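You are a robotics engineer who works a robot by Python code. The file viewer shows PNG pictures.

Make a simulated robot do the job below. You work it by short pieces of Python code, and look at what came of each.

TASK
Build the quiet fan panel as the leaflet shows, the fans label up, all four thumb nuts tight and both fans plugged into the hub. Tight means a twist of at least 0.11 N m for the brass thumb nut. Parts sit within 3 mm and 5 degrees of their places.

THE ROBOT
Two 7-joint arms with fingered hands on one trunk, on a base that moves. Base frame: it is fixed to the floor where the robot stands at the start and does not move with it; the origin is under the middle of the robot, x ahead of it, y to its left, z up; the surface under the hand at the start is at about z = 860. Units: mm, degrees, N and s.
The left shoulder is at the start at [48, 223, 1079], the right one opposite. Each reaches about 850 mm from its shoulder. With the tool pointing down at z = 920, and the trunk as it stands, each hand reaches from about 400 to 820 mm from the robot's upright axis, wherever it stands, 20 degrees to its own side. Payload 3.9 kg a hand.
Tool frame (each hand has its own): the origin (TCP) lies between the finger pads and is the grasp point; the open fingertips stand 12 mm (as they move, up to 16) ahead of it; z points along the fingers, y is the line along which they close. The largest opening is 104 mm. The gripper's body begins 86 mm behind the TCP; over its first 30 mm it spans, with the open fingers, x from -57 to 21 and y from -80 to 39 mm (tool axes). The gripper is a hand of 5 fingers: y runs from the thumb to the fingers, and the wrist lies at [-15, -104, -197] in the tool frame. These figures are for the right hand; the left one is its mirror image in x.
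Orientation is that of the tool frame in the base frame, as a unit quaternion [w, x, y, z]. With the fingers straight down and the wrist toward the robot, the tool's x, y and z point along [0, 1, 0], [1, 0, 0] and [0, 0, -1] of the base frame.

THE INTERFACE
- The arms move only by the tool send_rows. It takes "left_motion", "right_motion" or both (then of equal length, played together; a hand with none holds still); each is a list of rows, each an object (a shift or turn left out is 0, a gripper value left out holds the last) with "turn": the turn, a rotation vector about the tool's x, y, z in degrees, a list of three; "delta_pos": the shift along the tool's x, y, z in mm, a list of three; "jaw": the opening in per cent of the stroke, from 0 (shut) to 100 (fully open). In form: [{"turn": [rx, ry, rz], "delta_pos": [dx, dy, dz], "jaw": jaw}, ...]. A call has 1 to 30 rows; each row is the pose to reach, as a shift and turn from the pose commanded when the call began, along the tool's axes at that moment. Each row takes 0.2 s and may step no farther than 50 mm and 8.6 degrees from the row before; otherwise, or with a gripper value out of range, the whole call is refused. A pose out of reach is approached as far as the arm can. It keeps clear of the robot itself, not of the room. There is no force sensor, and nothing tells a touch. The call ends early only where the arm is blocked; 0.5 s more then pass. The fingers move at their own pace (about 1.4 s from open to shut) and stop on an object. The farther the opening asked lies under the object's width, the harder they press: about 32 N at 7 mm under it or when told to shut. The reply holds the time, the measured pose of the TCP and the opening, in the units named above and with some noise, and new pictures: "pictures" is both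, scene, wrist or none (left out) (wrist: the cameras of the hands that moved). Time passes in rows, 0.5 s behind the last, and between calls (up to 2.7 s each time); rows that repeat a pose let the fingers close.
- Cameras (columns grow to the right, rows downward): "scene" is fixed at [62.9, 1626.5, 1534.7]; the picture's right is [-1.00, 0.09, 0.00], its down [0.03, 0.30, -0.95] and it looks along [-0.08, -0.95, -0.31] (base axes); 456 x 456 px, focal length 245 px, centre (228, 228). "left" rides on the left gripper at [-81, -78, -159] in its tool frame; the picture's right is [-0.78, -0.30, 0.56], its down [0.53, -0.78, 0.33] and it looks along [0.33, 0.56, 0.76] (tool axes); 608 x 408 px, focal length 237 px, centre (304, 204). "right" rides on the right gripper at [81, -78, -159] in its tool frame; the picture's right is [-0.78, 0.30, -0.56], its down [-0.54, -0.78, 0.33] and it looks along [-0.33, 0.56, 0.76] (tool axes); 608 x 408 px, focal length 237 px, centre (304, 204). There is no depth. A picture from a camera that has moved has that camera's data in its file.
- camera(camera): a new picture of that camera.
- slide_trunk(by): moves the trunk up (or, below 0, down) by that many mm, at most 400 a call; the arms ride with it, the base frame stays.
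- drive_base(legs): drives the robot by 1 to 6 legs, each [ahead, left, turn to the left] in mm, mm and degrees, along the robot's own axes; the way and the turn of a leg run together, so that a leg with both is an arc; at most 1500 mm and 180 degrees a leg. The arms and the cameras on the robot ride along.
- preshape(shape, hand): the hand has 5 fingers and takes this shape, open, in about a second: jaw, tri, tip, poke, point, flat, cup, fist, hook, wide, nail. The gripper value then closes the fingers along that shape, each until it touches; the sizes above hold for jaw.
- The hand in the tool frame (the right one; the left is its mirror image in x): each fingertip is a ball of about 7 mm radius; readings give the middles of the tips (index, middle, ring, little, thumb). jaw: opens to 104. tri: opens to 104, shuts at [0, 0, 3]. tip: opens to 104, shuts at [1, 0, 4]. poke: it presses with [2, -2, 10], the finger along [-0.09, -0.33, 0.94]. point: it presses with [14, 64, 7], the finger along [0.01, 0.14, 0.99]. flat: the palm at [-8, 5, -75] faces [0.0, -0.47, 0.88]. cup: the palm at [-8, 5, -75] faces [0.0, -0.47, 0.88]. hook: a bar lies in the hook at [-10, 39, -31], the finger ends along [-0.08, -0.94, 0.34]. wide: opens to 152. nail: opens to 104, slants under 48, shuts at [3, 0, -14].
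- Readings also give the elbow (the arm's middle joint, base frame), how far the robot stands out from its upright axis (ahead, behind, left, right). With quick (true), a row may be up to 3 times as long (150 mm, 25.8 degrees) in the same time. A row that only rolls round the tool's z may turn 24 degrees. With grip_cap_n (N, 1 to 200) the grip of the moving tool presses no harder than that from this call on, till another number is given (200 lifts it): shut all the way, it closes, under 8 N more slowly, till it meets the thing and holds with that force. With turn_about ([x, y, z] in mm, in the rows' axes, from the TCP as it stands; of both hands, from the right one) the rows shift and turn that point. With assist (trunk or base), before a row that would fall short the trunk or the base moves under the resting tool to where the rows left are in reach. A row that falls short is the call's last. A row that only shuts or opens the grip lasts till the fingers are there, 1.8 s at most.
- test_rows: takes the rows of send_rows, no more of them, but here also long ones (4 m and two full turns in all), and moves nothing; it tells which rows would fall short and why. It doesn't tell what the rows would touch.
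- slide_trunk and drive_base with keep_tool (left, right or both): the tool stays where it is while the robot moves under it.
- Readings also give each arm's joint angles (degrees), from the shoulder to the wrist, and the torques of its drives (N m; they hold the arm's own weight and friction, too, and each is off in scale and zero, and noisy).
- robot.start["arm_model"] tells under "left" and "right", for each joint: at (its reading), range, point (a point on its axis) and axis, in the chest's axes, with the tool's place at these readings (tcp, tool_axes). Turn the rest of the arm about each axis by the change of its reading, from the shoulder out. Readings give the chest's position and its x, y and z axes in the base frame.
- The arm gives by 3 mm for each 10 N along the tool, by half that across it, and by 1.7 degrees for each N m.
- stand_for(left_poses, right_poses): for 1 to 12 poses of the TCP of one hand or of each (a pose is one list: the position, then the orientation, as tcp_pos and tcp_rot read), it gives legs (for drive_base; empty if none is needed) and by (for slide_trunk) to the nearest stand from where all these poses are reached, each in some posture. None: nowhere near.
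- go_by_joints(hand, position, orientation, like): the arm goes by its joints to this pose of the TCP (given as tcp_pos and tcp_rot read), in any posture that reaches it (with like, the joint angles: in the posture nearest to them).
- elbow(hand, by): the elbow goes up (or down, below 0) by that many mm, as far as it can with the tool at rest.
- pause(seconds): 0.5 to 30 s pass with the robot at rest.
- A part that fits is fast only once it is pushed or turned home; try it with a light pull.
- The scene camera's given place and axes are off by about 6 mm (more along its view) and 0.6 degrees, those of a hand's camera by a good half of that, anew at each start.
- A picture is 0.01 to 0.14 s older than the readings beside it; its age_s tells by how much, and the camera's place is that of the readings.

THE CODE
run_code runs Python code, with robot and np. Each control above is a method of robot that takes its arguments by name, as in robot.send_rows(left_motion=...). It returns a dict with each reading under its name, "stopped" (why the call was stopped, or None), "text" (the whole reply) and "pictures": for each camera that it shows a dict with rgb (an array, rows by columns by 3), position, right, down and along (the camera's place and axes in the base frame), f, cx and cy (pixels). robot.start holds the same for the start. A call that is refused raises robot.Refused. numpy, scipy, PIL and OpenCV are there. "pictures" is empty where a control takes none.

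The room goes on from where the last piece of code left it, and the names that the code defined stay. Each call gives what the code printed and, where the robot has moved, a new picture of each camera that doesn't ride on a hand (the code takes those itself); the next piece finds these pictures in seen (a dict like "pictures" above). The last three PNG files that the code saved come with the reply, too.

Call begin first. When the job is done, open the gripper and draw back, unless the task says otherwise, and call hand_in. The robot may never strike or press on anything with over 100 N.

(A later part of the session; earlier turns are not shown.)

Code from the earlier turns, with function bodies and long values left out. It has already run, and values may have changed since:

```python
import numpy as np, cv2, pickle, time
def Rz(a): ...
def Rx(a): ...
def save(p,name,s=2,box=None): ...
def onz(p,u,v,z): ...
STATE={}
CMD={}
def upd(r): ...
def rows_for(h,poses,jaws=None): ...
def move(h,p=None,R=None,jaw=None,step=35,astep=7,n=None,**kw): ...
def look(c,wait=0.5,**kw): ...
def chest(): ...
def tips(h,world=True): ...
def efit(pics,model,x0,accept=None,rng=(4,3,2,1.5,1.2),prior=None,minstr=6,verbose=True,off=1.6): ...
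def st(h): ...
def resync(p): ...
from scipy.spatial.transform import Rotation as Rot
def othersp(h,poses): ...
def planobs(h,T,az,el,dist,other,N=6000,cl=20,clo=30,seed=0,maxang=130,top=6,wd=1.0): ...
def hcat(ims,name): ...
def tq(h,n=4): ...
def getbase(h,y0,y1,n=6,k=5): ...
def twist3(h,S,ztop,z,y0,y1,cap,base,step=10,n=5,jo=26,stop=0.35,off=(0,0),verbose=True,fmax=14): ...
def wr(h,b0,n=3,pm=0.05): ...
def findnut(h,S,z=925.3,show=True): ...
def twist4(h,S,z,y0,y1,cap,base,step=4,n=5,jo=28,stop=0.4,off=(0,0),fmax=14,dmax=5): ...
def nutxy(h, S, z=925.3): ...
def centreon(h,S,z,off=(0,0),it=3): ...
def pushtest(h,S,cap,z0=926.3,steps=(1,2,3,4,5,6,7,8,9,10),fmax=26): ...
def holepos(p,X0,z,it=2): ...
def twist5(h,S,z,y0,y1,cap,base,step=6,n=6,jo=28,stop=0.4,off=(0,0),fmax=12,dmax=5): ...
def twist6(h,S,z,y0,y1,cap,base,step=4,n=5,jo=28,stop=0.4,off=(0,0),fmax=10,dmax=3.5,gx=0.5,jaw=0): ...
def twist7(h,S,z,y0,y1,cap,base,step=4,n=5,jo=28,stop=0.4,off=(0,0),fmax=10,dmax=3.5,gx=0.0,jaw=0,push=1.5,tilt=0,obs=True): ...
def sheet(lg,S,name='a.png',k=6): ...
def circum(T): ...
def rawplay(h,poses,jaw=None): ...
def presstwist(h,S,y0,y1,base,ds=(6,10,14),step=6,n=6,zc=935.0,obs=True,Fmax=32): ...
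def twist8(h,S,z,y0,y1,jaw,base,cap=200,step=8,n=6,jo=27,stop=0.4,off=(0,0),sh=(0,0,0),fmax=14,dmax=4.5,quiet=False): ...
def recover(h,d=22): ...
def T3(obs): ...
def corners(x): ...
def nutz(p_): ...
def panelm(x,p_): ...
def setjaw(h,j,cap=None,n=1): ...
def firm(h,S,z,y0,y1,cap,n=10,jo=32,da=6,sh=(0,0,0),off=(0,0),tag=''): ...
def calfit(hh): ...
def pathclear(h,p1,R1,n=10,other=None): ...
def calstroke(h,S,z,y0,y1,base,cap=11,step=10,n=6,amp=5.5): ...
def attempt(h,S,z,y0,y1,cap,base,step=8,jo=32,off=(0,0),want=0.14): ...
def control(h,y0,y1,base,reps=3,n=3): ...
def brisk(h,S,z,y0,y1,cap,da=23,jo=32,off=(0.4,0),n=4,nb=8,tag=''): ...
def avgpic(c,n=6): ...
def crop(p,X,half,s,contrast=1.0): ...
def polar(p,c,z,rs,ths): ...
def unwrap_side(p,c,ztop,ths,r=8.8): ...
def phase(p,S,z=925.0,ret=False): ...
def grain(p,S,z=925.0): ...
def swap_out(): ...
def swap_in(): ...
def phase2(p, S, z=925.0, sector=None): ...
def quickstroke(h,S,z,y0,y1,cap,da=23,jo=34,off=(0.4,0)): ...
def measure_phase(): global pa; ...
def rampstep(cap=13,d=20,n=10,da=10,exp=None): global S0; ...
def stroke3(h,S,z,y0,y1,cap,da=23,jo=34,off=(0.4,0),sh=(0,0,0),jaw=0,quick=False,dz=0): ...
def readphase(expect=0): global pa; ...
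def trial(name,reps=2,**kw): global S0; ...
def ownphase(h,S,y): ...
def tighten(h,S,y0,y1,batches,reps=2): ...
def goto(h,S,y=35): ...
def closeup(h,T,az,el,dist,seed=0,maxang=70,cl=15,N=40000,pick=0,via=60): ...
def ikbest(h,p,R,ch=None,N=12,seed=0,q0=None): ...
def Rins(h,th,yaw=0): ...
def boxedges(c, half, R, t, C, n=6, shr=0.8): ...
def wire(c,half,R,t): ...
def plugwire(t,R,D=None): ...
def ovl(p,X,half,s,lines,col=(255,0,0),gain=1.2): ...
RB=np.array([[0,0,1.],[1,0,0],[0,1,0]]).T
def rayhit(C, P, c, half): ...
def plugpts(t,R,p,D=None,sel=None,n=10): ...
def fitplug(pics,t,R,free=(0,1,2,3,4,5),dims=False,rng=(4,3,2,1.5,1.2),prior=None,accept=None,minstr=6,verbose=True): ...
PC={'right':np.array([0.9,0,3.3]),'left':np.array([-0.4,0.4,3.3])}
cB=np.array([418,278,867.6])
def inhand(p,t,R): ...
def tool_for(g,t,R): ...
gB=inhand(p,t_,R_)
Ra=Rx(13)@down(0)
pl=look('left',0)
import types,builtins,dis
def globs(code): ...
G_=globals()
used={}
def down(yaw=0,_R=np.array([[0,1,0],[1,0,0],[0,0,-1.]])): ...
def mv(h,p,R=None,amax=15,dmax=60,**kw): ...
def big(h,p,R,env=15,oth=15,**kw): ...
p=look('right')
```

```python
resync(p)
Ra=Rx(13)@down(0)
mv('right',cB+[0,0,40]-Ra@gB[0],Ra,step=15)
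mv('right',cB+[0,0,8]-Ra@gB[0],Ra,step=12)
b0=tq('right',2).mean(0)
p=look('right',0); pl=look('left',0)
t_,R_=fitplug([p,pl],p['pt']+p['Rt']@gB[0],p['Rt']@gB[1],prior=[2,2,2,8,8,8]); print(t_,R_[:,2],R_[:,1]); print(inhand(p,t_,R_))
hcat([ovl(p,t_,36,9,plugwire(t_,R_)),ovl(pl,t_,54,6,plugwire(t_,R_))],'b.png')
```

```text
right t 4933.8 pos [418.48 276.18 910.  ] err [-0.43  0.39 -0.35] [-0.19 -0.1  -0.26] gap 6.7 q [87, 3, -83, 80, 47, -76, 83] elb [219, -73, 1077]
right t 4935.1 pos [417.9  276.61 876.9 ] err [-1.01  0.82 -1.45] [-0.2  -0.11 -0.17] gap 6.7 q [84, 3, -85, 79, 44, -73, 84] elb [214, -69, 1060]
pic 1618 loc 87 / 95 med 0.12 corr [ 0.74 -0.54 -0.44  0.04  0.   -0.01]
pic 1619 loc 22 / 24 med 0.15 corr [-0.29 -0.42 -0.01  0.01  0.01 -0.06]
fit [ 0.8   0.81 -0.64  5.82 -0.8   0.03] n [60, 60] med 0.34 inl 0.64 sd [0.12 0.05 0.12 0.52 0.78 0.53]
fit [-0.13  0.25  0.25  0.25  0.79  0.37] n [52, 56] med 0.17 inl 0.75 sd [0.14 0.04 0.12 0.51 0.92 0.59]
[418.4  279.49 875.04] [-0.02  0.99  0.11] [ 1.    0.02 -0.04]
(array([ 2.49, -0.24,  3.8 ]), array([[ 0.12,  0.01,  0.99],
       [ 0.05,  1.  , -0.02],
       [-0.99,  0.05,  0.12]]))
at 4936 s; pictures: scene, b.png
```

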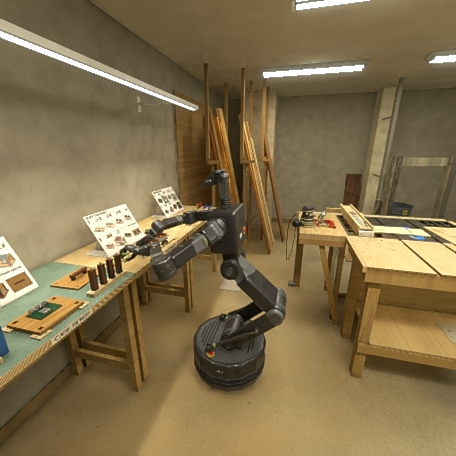

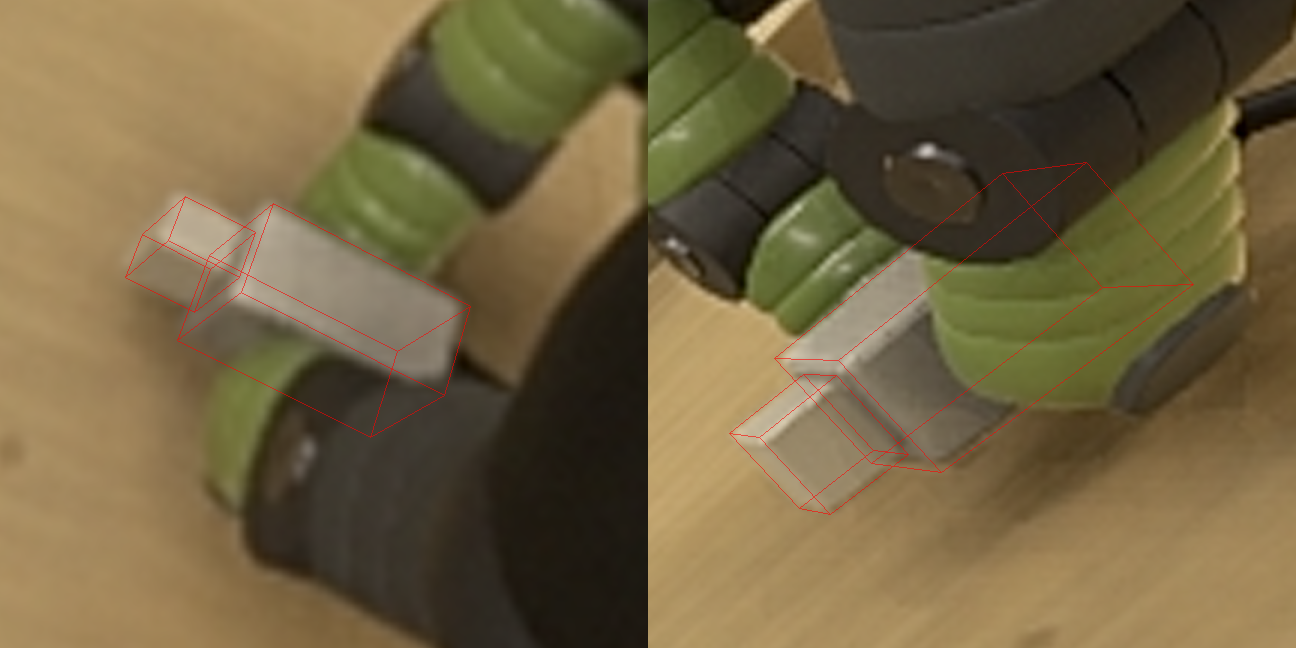

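```python
resync(p); gB=inhand(p,t_,R_)
Ra=Rx(7.5)@down(0)
mv('right',cB+[0,0,3]-Ra@gB[0],Ra,step=4)
mv('right',cB+[0,0,0.0]-Ra@gB[0],Ra,step=2)
print(wr('right',b0,2))
setjaw('right',14,cap=7); st('right')
p=look('right'); pl=look('left',0); print(p['pt']+p['Rt']@PC['right'])
t_,R_=fitplug([p,pl],cB,RB,prior=[2,2,1,4,4,8]); print(t_,R_[:,2],R_[:,1])
hcat([ovl(p,t_,36,9,plugwire(t_,R_)),ovl(pl,t_,54,6,plugwire(t_,R_))],'b.png')
```

```text
right t 4936.8 pos [417.9  276.29 874.9 ] err [-0.33  1.26  0.86] [ 0.33 -0.04  0.25] gap 6.7 q [85, 0, -86, 76, 44, -76, 82] elb [217, -56, 1066]
right t 4937.6 pos [417.36 275.46 872.1 ] err [-0.88  0.42  1.06] [ 0.16 -0.07  0.34] gap 6.7 q [85, 0, -87, 76, 45, -75, 82] elb [215, -58, 1069]
[-0.26 -0.43 -2.72 -0.02  0.02 -0.02]
right t 4940.0 pos [417.3  275.33 871.8 ] err [-0.94  0.29  0.76] [ 0.16 -0.07  0.34] gap 16.7 q [85, 0, -87, 76, 45, -75, 82] elb [216, -56, 1067]
pic 1620 loc 97 / 105 med 0.12 corr [ 0.76  0.62 -0.36 -0.03 -0.    0.12]
pic 1621 loc 20 / 22 med 0.16 corr [-0.19 -0.46 -0.23  0.05  0.01 -0.04]
[418.1  275.71 867.8 ]
fit [ 1.24 -0.46 -0.33 11.74 -2.66  3.77] n [23, 46] med 0.51 inl 0.49 sd [0.14 0.08 0.12 0.47 1.09 0.64]
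fit [ 1.09 -1.05 -0.54 -2.86 -0.96 -5.72] n [16, 29] med 0.17 inl 0.82 sd [0.15 0.13 0.16 0.77 1.11 1.39]
[420.33 276.49 866.73] [0.03 0.99 0.15] [ 1.   -0.04  0.07]
at 4941 s; pictures: scene, b.png
```

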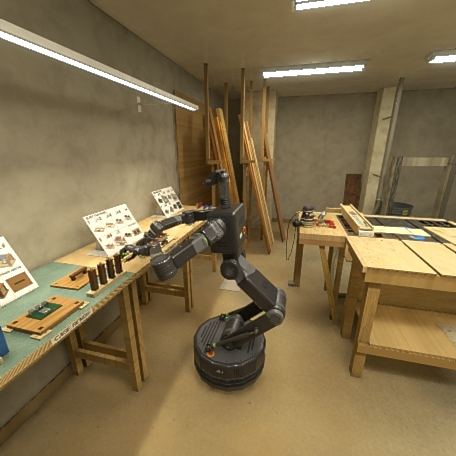

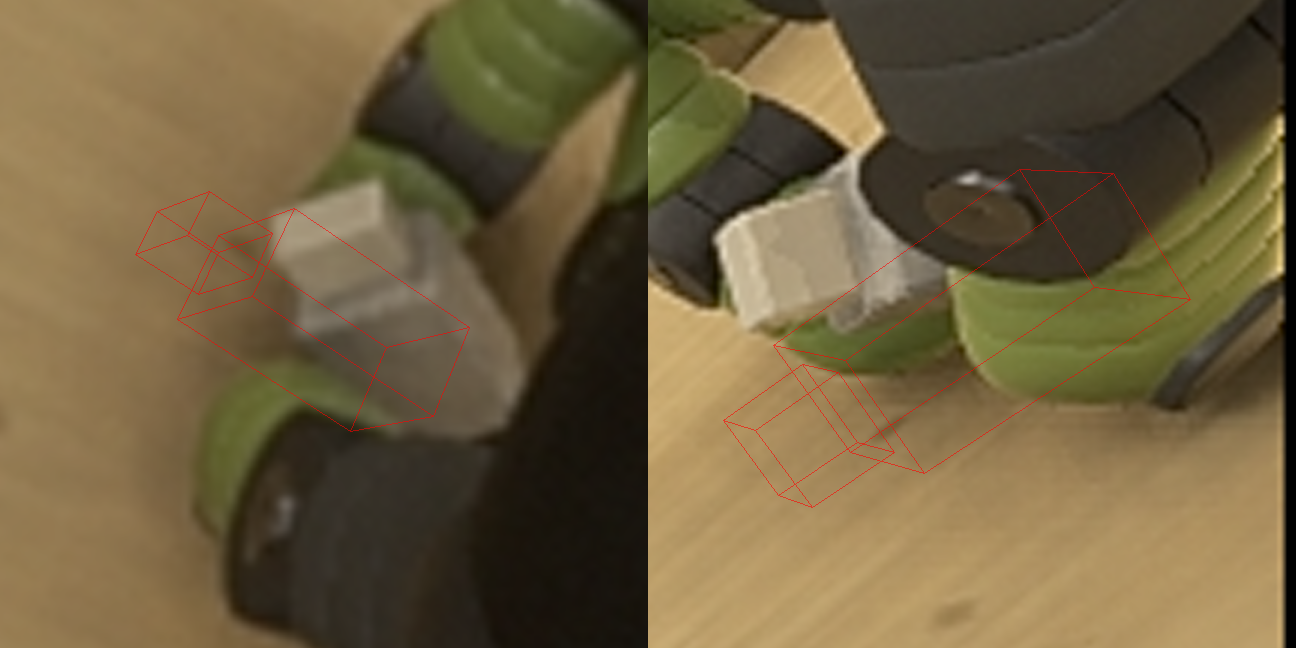

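```python
p=look('right',1.0); pl=look('left',0); save(p,'a.png'); save(pl,'b.png'); st('right')
```

```text
pic 1622 loc 98 / 105 med 0.12 corr [ 0.76 -0.4   0.39 -0.03 -0.04  0.05]
pic 1623 loc 21 / 23 med 0.15 corr [-0.28 -0.36 -0.01  0.02 -0.   -0.04]
right t 4941.9 pos [417.61 274.48 872.3 ] err [-0.63 -0.56  1.26] [ 0.16 -0.07  0.34] gap 14.1 q [85, 0, -87, 76, 45, -75, 82] elb [216, -56, 1070]
at 4942 s; pictures: scene, a.png, b.png
```

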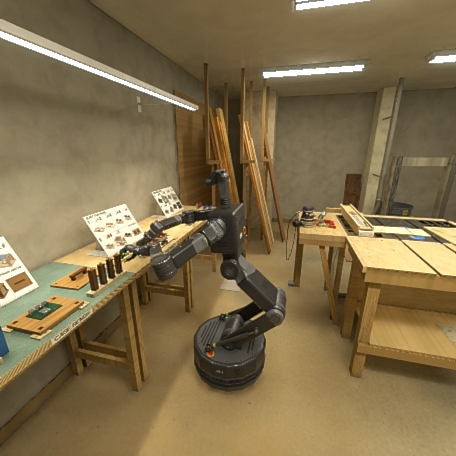

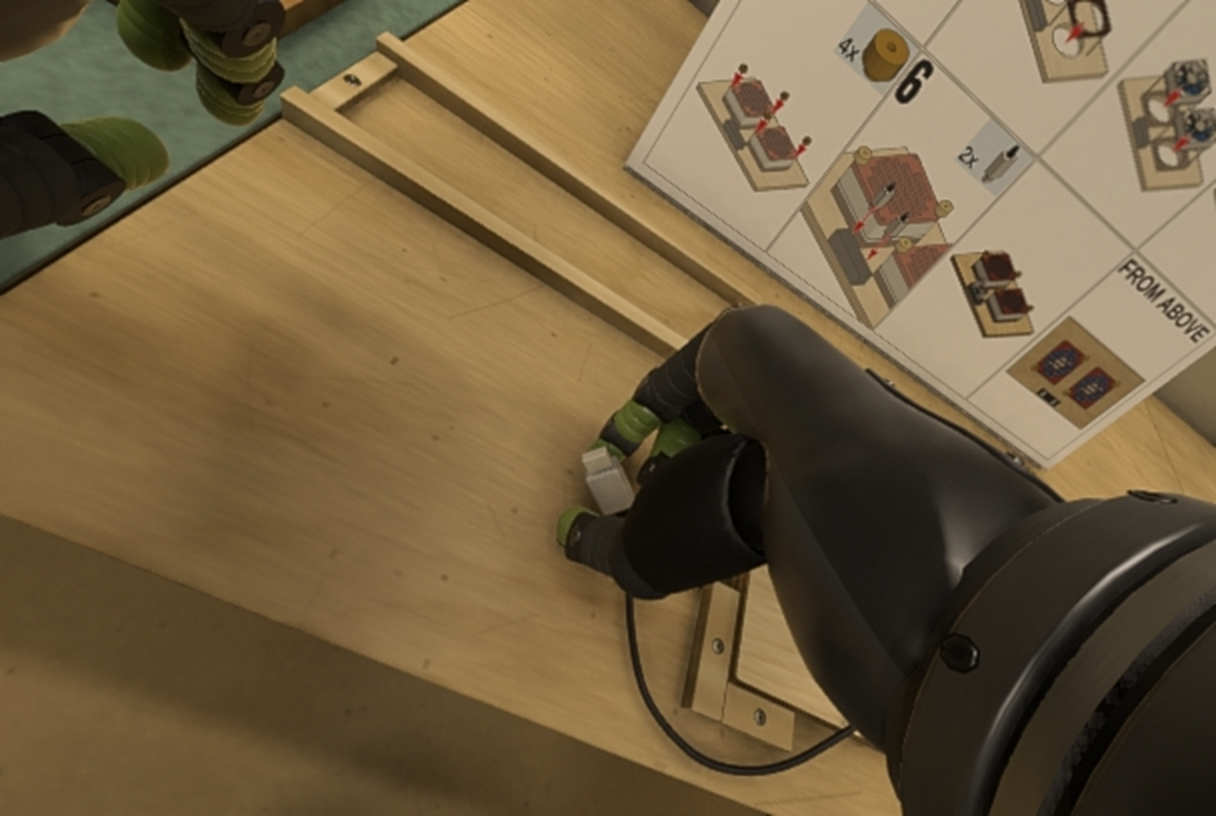

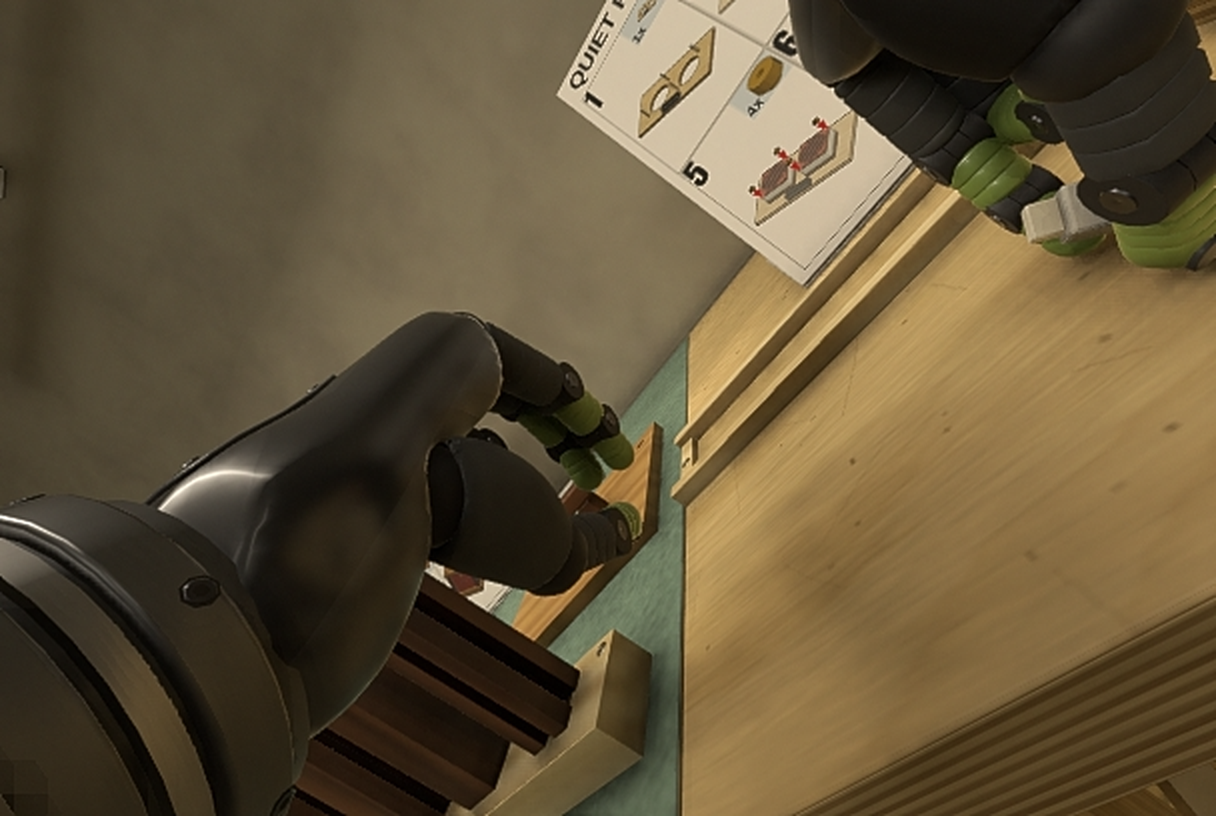

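```python
resync(p)
for j in (20,28,38): setjaw('right',j,n=2)
p1=look('right'); 
mv('right',CMD['right'][0]+[0,0,35],step=4)
p=look('right',1.0); pl=look('left',0); save(p,'a.png'); save(pl,'b.png'); hcat([crop(p1,cB,50,6)],'c.png')
```

```text
pic 1624 loc 98 / 105 med 0.12 corr [ 1.45 -0.15  0.76 -0.05 -0.04  0.04]
right t 4948.8 pos [418.57 275.05 907.2 ] err [ 0.06  0.57 -0.01] [-0.13  0.01  0.08] gap 39.4 q [88, 0, -84, 77, 48, -78, 80] elb [223, -54, 1085]
pic 1625 loc 127 / 135 med 0.12 corr [ 0.72 -0.12  0.49 -0.   -0.03  0.08]
pic 1626 loc 19 / 22 med 0.14 corr [-0.13 -0.64  0.1   0.04  0.02 -0.01]
at 4950 s; pictures: scene, a.png, b.png, c.png
```

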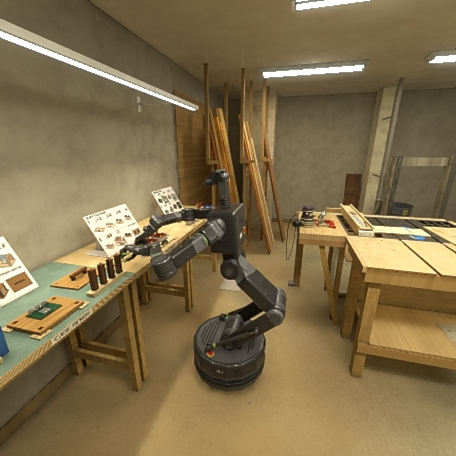

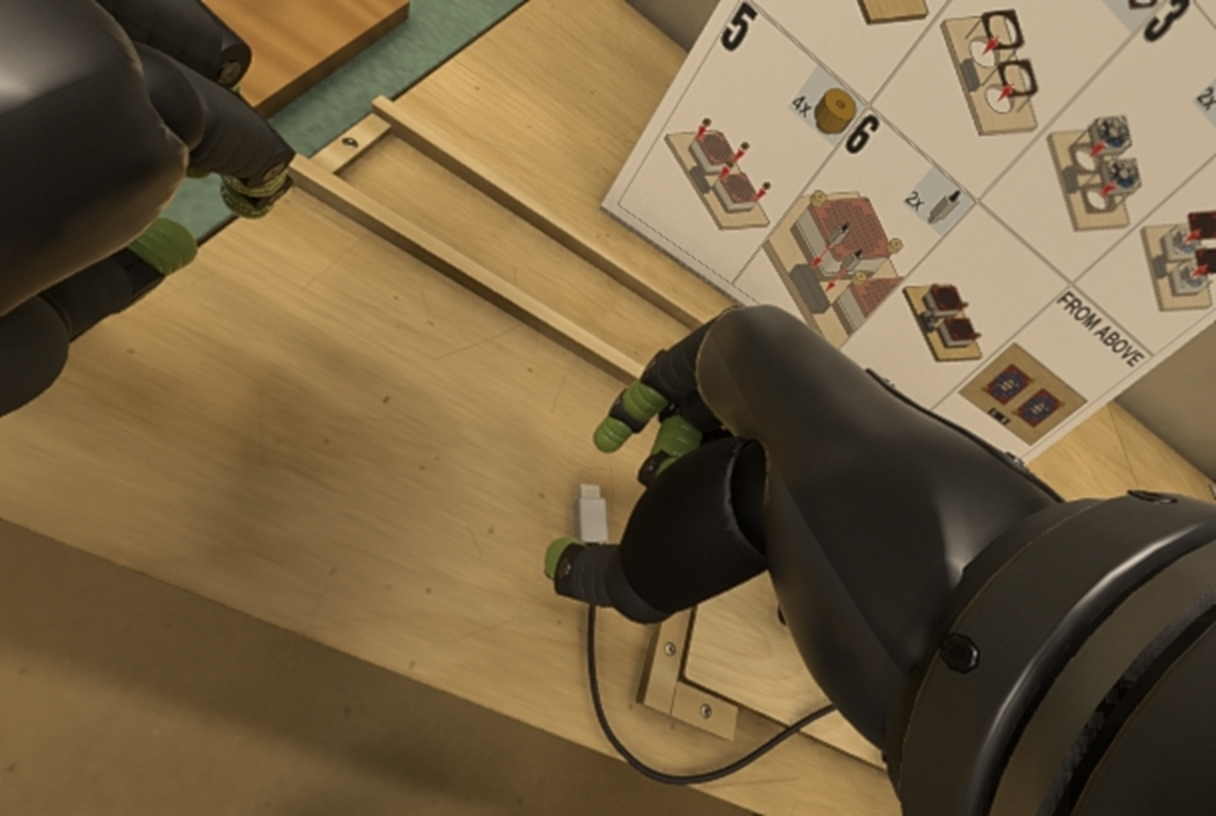

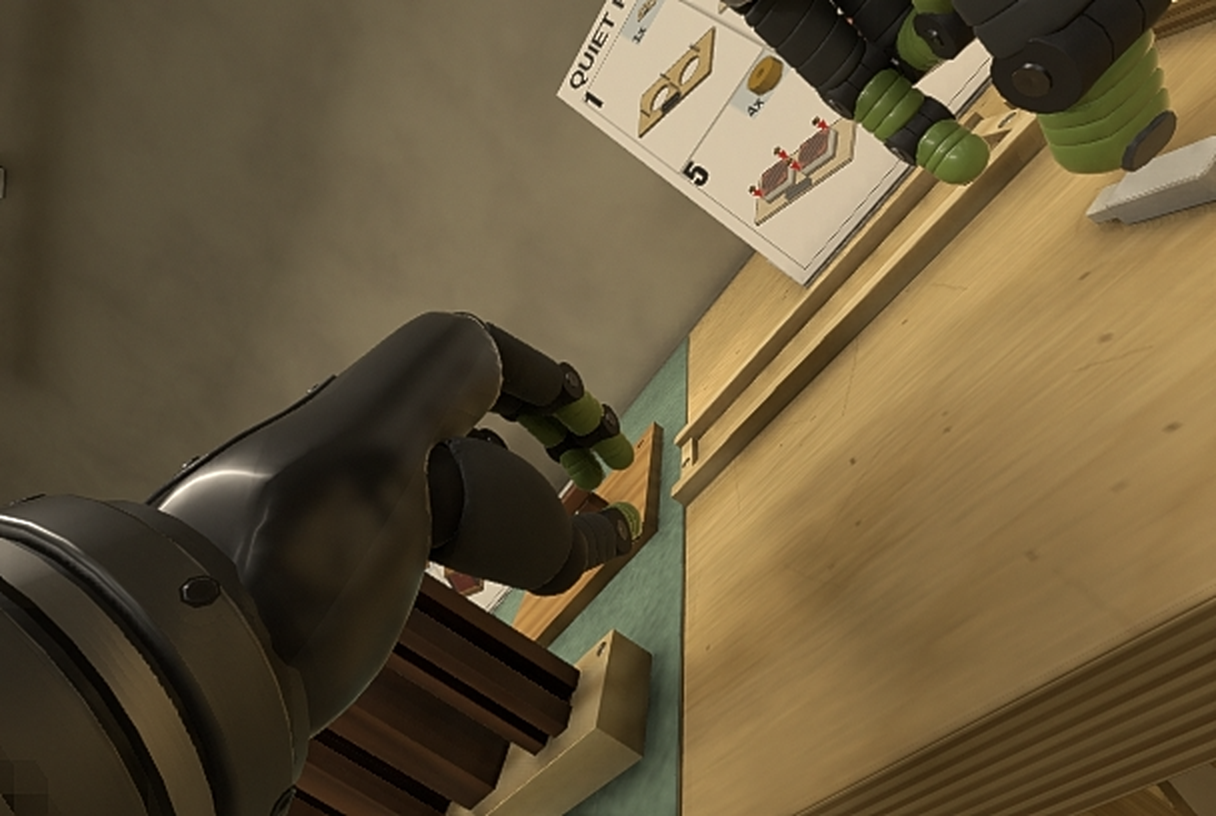

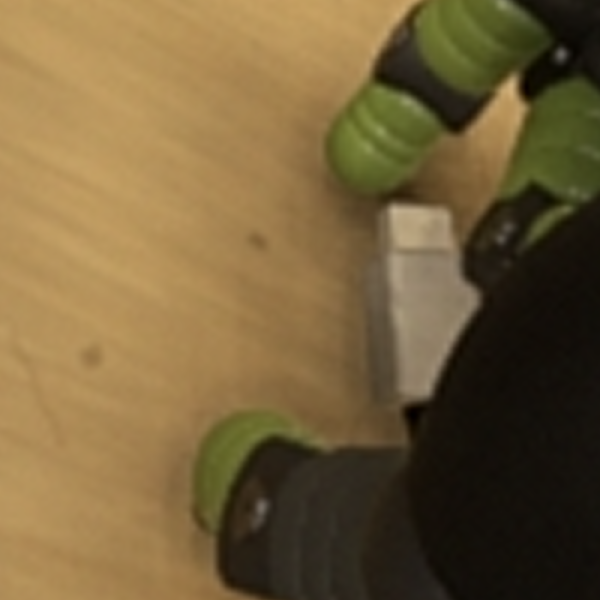

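```python
resync(p); resync(pl)
mv('right',CMD['right'][0]+[0,0,50])
big('right',[450,90,1040],down(0),env=15,oth=15)
big('left',CMD['left'][0]+[0,-25,120],CMD['left'][1])
upd(robot.preshape(shape='tip',hand='left')); setjaw('left',27,cap=8)
big('left',[440,330,1010],down(-45))
pl=look('left'); pr=look('right',0); save(pl,'a.png'); save(pr,'b.png')
x=efit([pl,pr],panelm,[464.5,36,872.4,0,0,-0.3,318,178],prior=[2,2,1,1,1,1,0.1,0.1])
```

```text
right t 4951.0 pos [418.41 276.37 957.1 ] err [-1.1   1.79  0.45] [-0.1  -0.    0.05] gap 39.4 q [93, 0, -82, 76, 52, -82, 79] elb [219, -55, 1112]
path env 58 other 94 ok True
right t 4952.7 pos [ 449.01   90.85 1041.2 ] err [-0.99  0.85  1.2 ] [ 0.13  0.19 -0.2 ] gap 39.4 q [100, 22, -76, 86, 60, -89, 61] elb [204, -181, 1155]
path env 25 other 144 ok True
left t 4954.1 pos [ 429.46  410.33 1043.4 ] err [-1.88  0.68 -0.23] [-0.16  0.02 -0.13] gap 11.7 q [73, 61, -64, 125, 12, -70, 56] elb [58, 651, 1067]
path env 88 other 100 ok True
left t 4959.5 pos [ 438.65  329.82 1010.  ] err [-1.35 -0.18 -0.  ] [ 0.1   0.06 -0.04] gap 26.9 q [90, 44, -67, 86, 88, -73, -4] elb [145, 586, 1109]
pic 1627 loc 158 / 167 med 0.09 corr [ 0.33 -0.71 -0.04 -0.    0.1   0.02]
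pic 1628 loc 168 / 175 med 0.11 corr [ 0.76  0.27 -0.42  0.01  0.03 -0.  ]
fit [464.58  35.75 872.07   0.03  -0.12  -0.27 318.01 178.09] n [151, 168] med 0.09 inl 0.94 sd [0.08 0.08 0.14 0.04 0.11 0.02 0.12 0.16]
at 4960 s; pictures: scene, a.png, b.png
```

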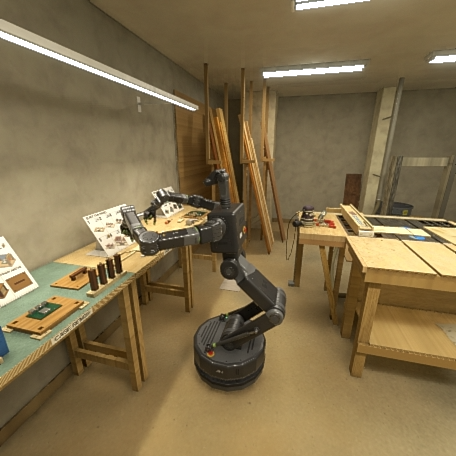

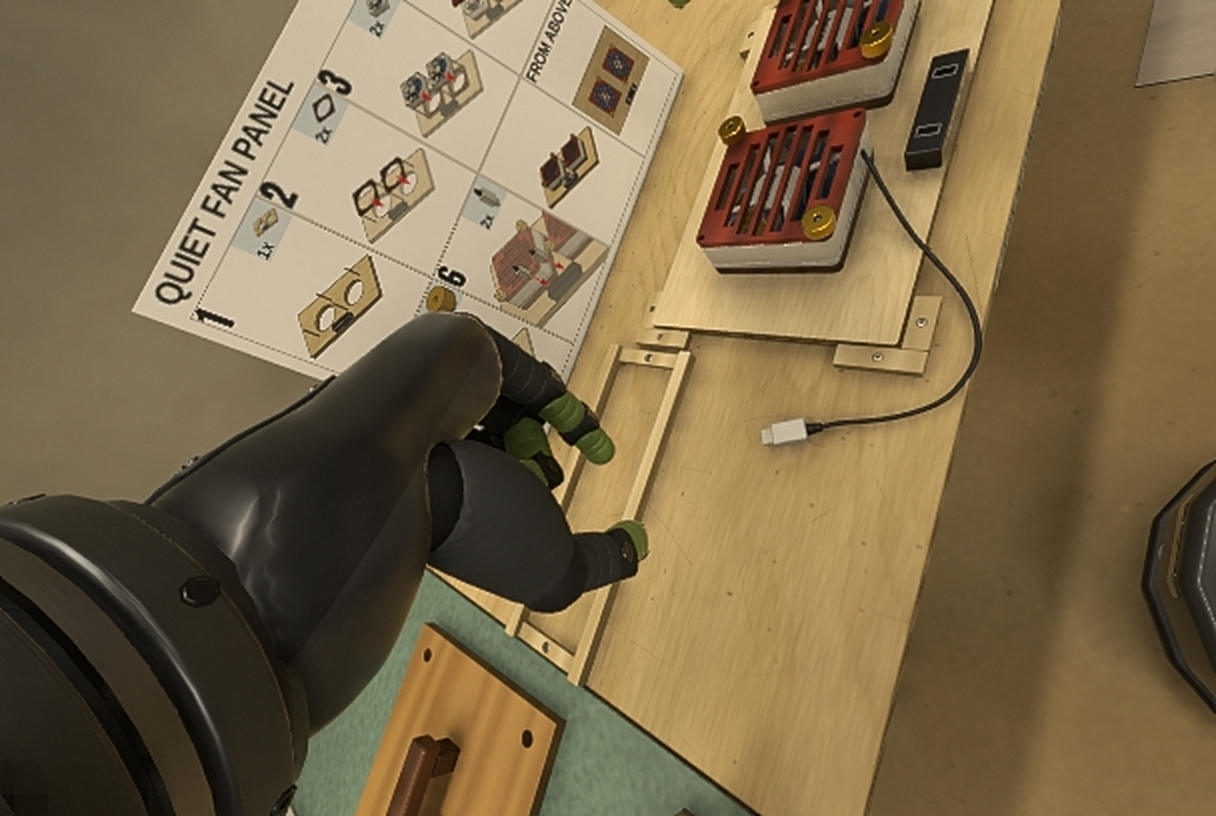

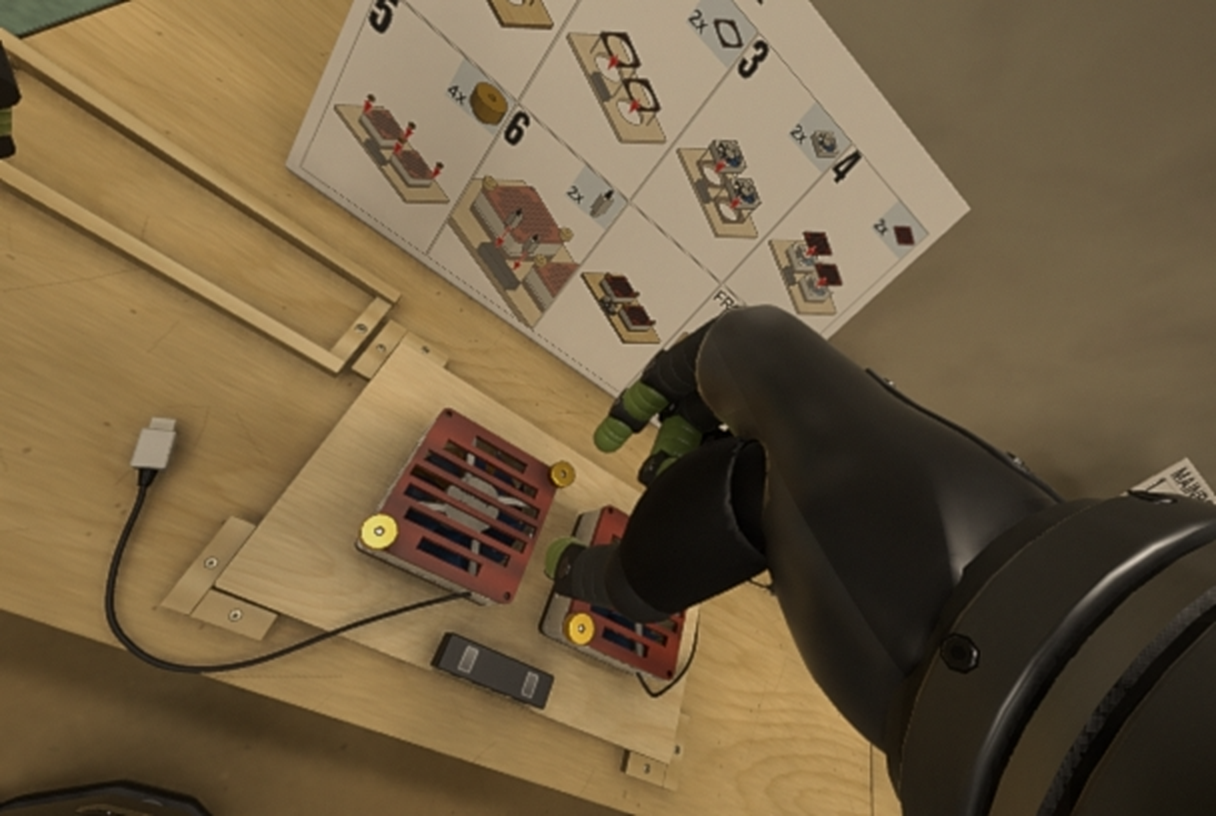

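```python
def flat(yaw):
    z=np.array([np.cos(np.radians(yaw)),np.sin(np.radians(yaw)),0]); y=np.array([0,0,1.]); return np.c_[np.cross(y,z),y,z]
a_=onz(pl,1582/4+0,432/2,869.4) if 0 else None
P1=T3([(pl,790,432),(pr,153,447)]); P2=T3([(pl,764,437),(pr,165,421)]); print(P1,P2)
```

```text
[423.07 258.83 870.23] [438.46 264.73 867.28]
at 4960 s; pictures: none, as the robot has not moved
```

```python
tB,RBp=fitplug([pl,pr],[422.5,258.7,864.9],flat(21),free=(0,1,5),rng=(5,3,2,1.5))
tB,RBp=fitplug([pl,pr],tB,RBp,prior=[1,1,1,3,3,3],rng=(2,2,1.5,1.2)); yB=np.degrees(np.arctan2(RBp[1,2],RBp[0,2])); print(tB,RBp.round(2),yB)
hcat([ovl(pl,tB,27,12,plugwire(tB,RBp)),ovl(pr,tB,27,12,plugwire(tB,RBp))],'b.png')
RhL=np.array([[0,0,-1.],[1,0,0],[0,-1,0]]).T
cp,cR=chest()
for p_ in ([380,100,1000],[400,120,1010],[420,140,1020],[360,120,990]):
    o_=[]
    for h_,R_ in (('left',RhL),('left',Rz(20)@RhL),('right',Rins('right',40)),('right',Rz(20)@Rins('right',40))):
        b=ikbest(h_,p_,R_,N=6); o_.append('-' if b is None else 'm%.0f e%s q%s'%(b[2],b[3].round(-1).astype(int),b[1].round(0).astype(int)))
    print(p_,*o_,sep='\n   ')
```

```text
fit [ 1.17 -0.29  4.1 ] n [75, 79] med 0.64 inl 0.4 sd [0.07 0.06 0.37]
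fit [ 0.02 -0.01 -0.87] n [74, 65] med 0.33 inl 0.56 sd [0.08 0.06 0.33]
fit [-0.25  0.54  0.42 19.39 -5.05 -0.78] n [74, 76] med 0.27 inl 0.72 sd [0.08 0.07 0.25 0.93 1.02 0.32]
fit [-0.01 -0.13 -0.54 -2.27  2.08 -0.99] n [66, 70] med 0.17 inl 0.79 sd [0.11 0.09 0.25 1.3  1.19 0.67]
[423.42 258.81 864.78] [[-0.39 -0.06  0.92]
 [ 0.89 -0.29  0.35]
 [ 0.25  0.95  0.17]] 20.981595694543895
[380, 100, 1000]
   m36 e[ 160  570 1070] q[  84   39 -102  107  128   23   41]
   m27 e[ 70 480 860] q[ 35  22 -47 117  -7 -38 132]
   m30 e[ 140 -280 1160] q[104  43 -93 114  72 -42 -22]
   m39 e[ 140 -290 1120] q[ 94  45 -82 105 102 -46 -67]
[400, 120, 1010]
   m40 e[ 150  580 1070] q[ 84  41 -98 104 121  17  48]
   m29 e[ 70 490 870] q[ 37  24 -44 115  -1 -36 129]
   m35 e[ 160 -260 1170] q[107  38 -96 109  75 -41 -23]
   m44 e[ 160 -270 1120] q[ 94  40 -81 100 102 -47 -67]
[420, 140, 1020]
   m44 e[ 140  580 1040] q[ 77  43 -87 100 116   8  50]
   m32 e[ 80 500 880] q[ 39  26 -42 112   6 -34 125]
   m42 e[ 170 -240 1190] q[109  34 -97 102  79 -39 -25]
   m50 e[ 180 -240 1130] q[ 95  35 -79  94 102 -49 -68]
[360, 120, 990]
   m33 e[ 140  590 1060] q[  82   44 -101  111  125   23   41]
   m23 e[ 40 500 860] q[ 31  26 -46 121  -8 -37 133]
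   m26 e[ 150 -270 1160] q[104  41 -95 118  65 -43 -13]
   m34 e[ 150 -280 1120] q[ 95  44 -84 110  96 -43 -60]
at 4960 s; pictures: b.png
```

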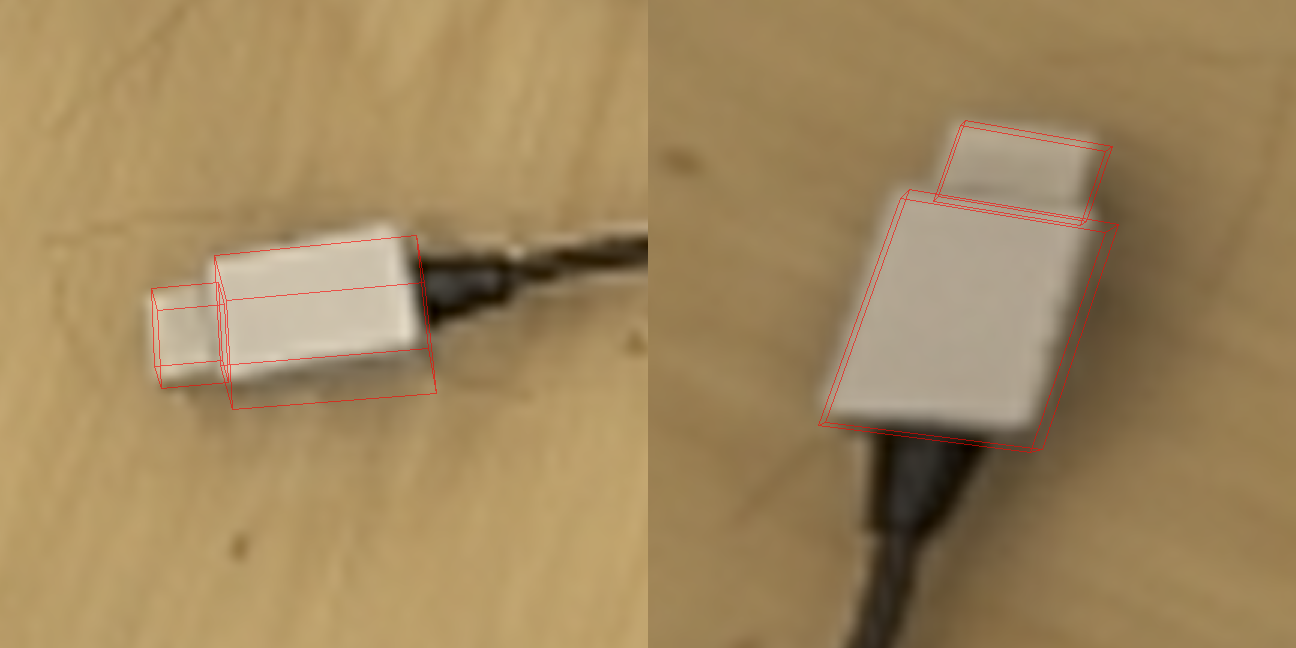

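```python
resync(pl); resync(pr)
tB=np.array([423.6,259.3,864.9]); yB=22
RpL=down(yB-90)
cg=tB+flat(yB)[:,2]*5
ppL=np.r_[cg[:2],867.6]-RpL@PC['left']
big('left',ppL+[0,0,110],RpL)
mv('left',ppL+[0,0,55])
oth=othersp('left',[CMD['left'],(ppL,RpL),(ppL+[0,0,100],RpL)])
res=planobs('right',tB+[0,0,3],(170,300),(12,35),(150,240),oth,N=30000,cl=22,clo=30,maxang=110,top=8,wd=0.5)
```

```text
path env 88 other 90 ok True
left t 4961.2 pos [429.11 262.18 980.8 ] err [ 0.65  0.48 -0.1 ] [-0.19  0.17 -0.17] gap 26.9 q [88, 35, -67, 80, 97, -74, -26] elb [173, 546, 1093]
left t 4962.1 pos [429.13 263.57 926.  ] err [0.68 1.87 0.1 ] [-0.19  0.17 -0.05] gap 26.9 q [82, 36, -68, 81, 94, -69, -28] elb [164, 549, 1065]
0 p [292. 269. 776.] z [ 0.21  0.77 -0.6 ] D 160 az 206 el 34 uv -238 -114 ang 89 q [ 57.  11. -79. 102.  32. -83. 167.] cl 23 70 elb [ 153. -115.  921.]
1 p [359. 120. 926.] z [ 0.49 -0.61 -0.62] D 196 az 175 el 21 uv -175 -132 ang 52 q [ 111.   -9. -127.  104.   44. -112.  108.] cl 26 61 elb [ 209.   -8. 1195.]
2 p [342. 109. 916.] z [ 0.47 -0.52 -0.71] D 209 az 178 el 24 uv -206 -133 ang 47 q [ 112.   -7. -127.  109.   48. -112.  122.] cl 23 70 elb [ 209.  -15. 1203.]
3 p [291. 207. 785.] z [ 0.36  0.29 -0.89] D 196 az 179 el 31 uv -195 -120 ang 64 q [  68.    3.  -95.  102.   26. -112.  161.] cl 23 36 elb [188. -69. 970.]
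4 p [365. 122. 949.] z [ 0.44 -0.65 -0.62] D 208 az 177 el 26 uv -165 -142 ang 52 q [ 109.   -3. -119.  105.   40. -111.   89.] cl 33 50 elb [ 215.  -40. 1192.]
5 p [272. 276. 793.] z [ 0.11  0.92 -0.38] D 177 az 217 el 28 uv -237 -131 ang 95 q [ 50.  18. -73. 108.  36. -68. 161.] cl 37 108 elb [ 125. -155.  901.]
6 p [391. 136. 978.] z [ 0.67 -0.51 -0.54] D 211 az 180 el 29 uv -229 -70 ang 58 q [ 101.    5. -112.  109.   13. -112.   81.] cl 36 35 elb [ 223.  -84. 1148.]
7 p [288. 280. 822.] z [ 0.09  0.99 -0.15] D 176 az 233 el 26 uv -187 -84 ang 107 q [ 46.  20. -66. 106.  47. -56. 155.] cl 24 105 elb [ 108. -171.  891.]
127 cands
at 4962 s; pictures: scene
```

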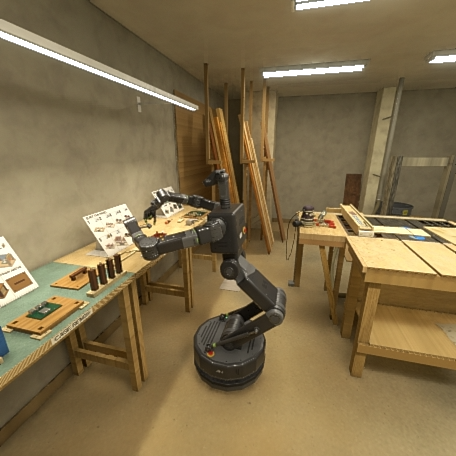

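```python
pl=avgpic('left',2); pr2=avgpic('right',2)
save(dict(pl,rgb=np.clip(pl['rgb'],0,255).astype(np.uint8)),'a.png')
def white(a,b,*k):
    # one side clearly whiter (less saturated, bright) than the other
    sa=a[...,2]/(a[...,0]+1); sb=b[...,2]/(b[...,0]+1)
    return np.abs(sa-sb)>0.05
t_,R_=fitplug([pl,pr2],tB,flat(yB),free=(0,1,5),rng=(3,2,1.5,1.2),accept=white)
t_,R_=fitplug([pl,pr2],t_,R_,prior=[1,1,1,3,3,3],rng=(2,2,1.5,1.2),accept=white); print(t_,R_.round(2))
hcat([ovl(pl,t_,27,12,plugwire(t_,R_)),ovl(pr2,t_,27,12,plugwire(t_,R_))],'b.png')
```

```text
fit [ 0.16 -0.71  2.94] n [73, 74] med 0.41 inl 0.63 sd [0.06 0.06 0.36]
fit [-0.08  0.02  0.31] n [56, 69] med 0.25 inl 0.73 sd [0.07 0.08 0.36]
fit [-0.77  0.16  1.01 17.    3.05 -1.97] n [71, 78] med 0.36 inl 0.64 sd [0.1  0.06 0.19 0.73 0.99 0.24]
fit [  0.25   0.15   0.22 -10.99   1.22  -0.55] n [57, 78] med 0.2 inl 0.83 sd [0.11 0.07 0.22 1.07 0.99 0.27]
[423.16 258.92 866.13] [[-0.37  0.07  0.92]
 [ 0.92 -0.11  0.38]
 [ 0.12  0.99 -0.02]]
at 4964 s; pictures: scene, a.png, b.png
```

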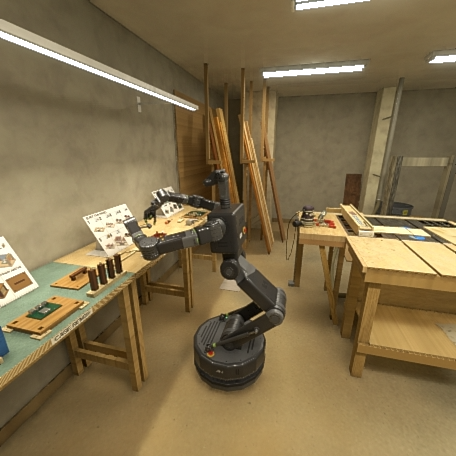

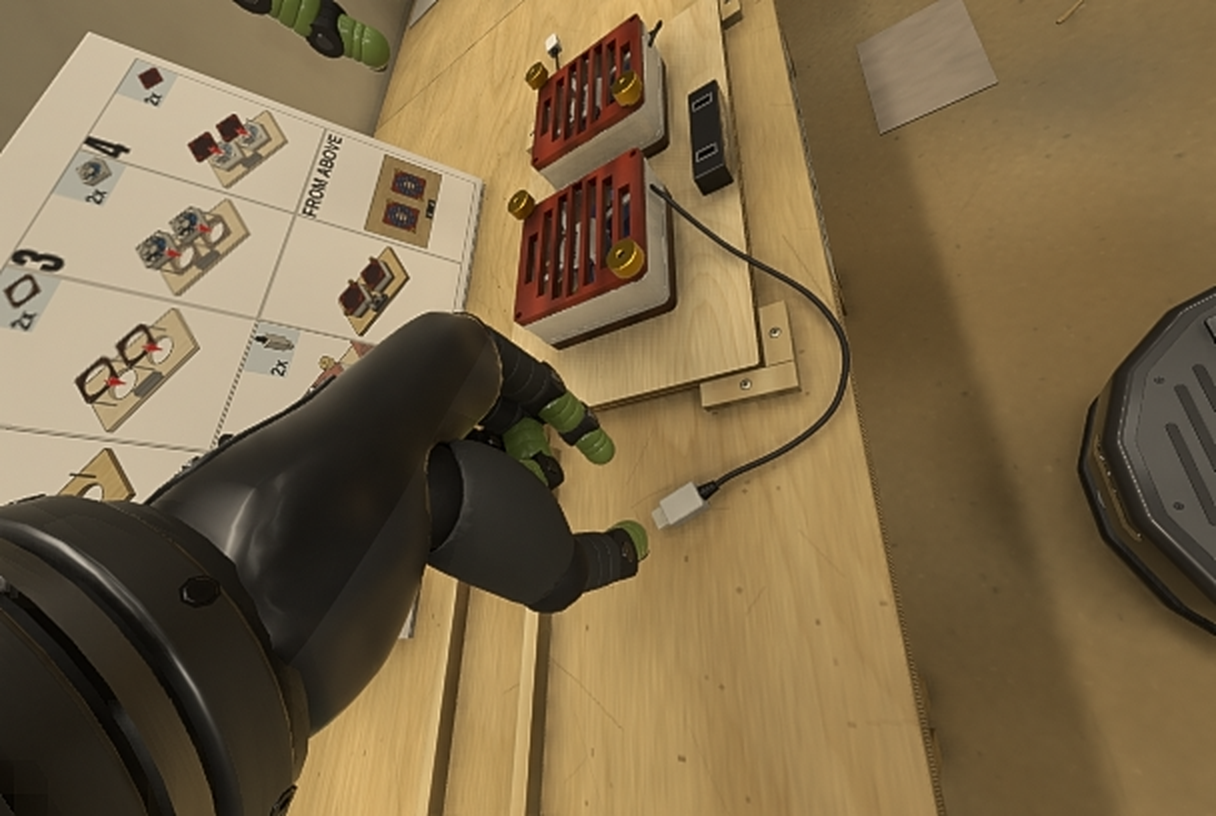

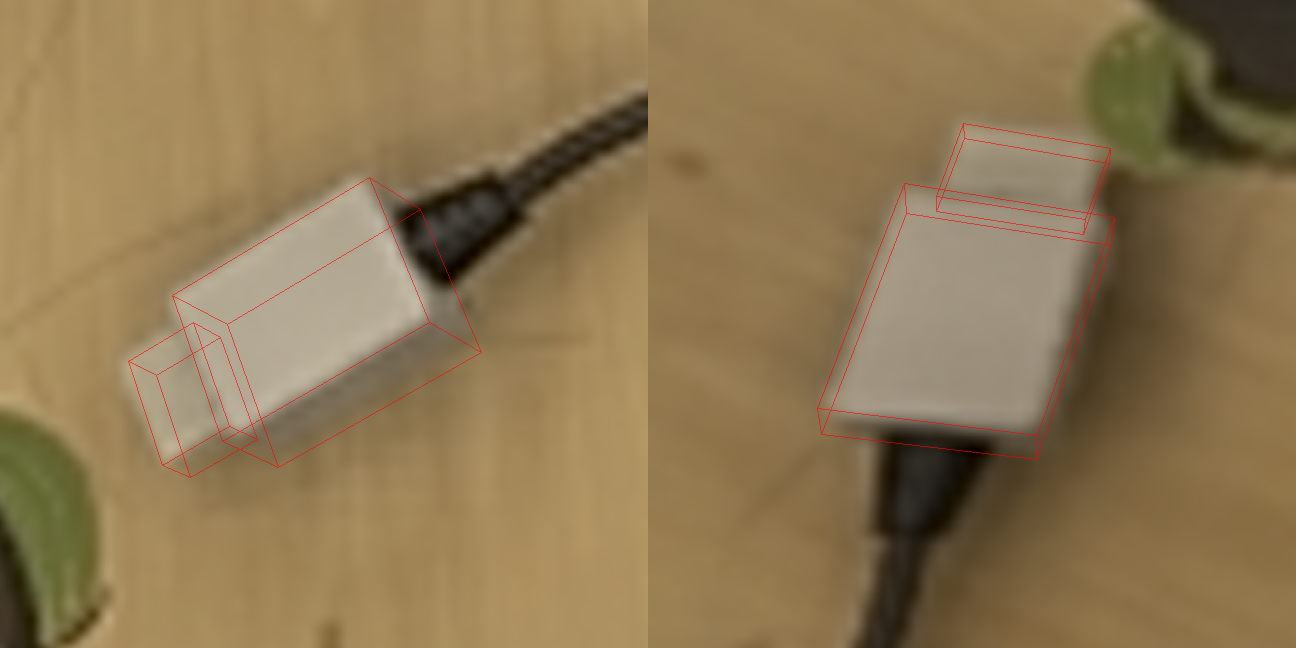

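```python
tB=np.array([423.2,259.0,864.9]); yB=22.4
RpL=down(yB-90); cg=tB+flat(yB)[:,2]*4.8
ppL=np.r_[cg[:2],867.6]-RpL@PC['left']
resync(pl)
mv('left',ppL+[0,0,16],RpL,step=15)
p=look('left'); print(p['pt']-CMD['left'][0]); resync(p)
mv('left',ppL+[0,0,4],RpL,step=6)
b0=tq('left',2).mean(0)
p=look('left',0); print(p['pt']-CMD['left'][0]); resync(p)
mv('left',ppL+[0,0,0.3],RpL,step=2)
print(wr('left',b0,2))
p=look('left',0); print(p['pt']-ppL, tips('left',False)[[0,4]])
pr=look('right',0)
hcat([ovl(p,tB,36,9,plugwire(tB,flat(yB))),ovl(pr,tB,36,9,plugwire(tB,flat(yB)))],'b.png')
```

```text
left t 4965.2 pos [427.77 261.47 885.7 ] err [-0.09  0.12 -1.2 ] [-0.17 -0.19 -0.34] gap 26.9 q [78, 36, -69, 82, 92, -65, -29] elb [160, 550, 1047]
pic 1633 loc 109 / 118 med 0.1 corr [-0.6  -0.61 -0.5  -0.02 -0.01 -0.  ]
[-0.26 -0.06 -0.09]
left t 4966.5 pos [428.32 262.   874.2 ] err [ 0.47  0.64 -0.7 ] [ 0.4  -0.09  0.24] gap 26.9 q [78, 36, -70, 81, 91, -64, -29] elb [160, 546, 1043]
pic 1634 loc 108 / 120 med 0.11 corr [ 0.14 -0.    0.14  0.06  0.06 -0.02]
[ 0.77 -0.42 -0.27]
left t 4968.2 pos [427.96 262.4  871.9 ] err [0.11 1.05 0.7 ] [-0.17 -0.19  0.12] gap 26.9 q [77, 36, -70, 81, 91, -63, -29] elb [161, 550, 1043]
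[-0.61  0.29 -1.57  0.01 -0.02  0.03]
pic 1635 loc 109 / 119 med 0.11 corr [ 0.27 -0.26 -0.33 -0.01  0.   -0.03]
[-0.04  0.58  1.68] [[  1.1  20.5   4. ]
 [ -0.3 -20.9   3.2]]
pic 1636 loc 163 / 171 med 0.11 corr [ 0.66  0.36 -0.5   0.02  0.03  0.01]
at 4969 s; pictures: scene, b.png
```

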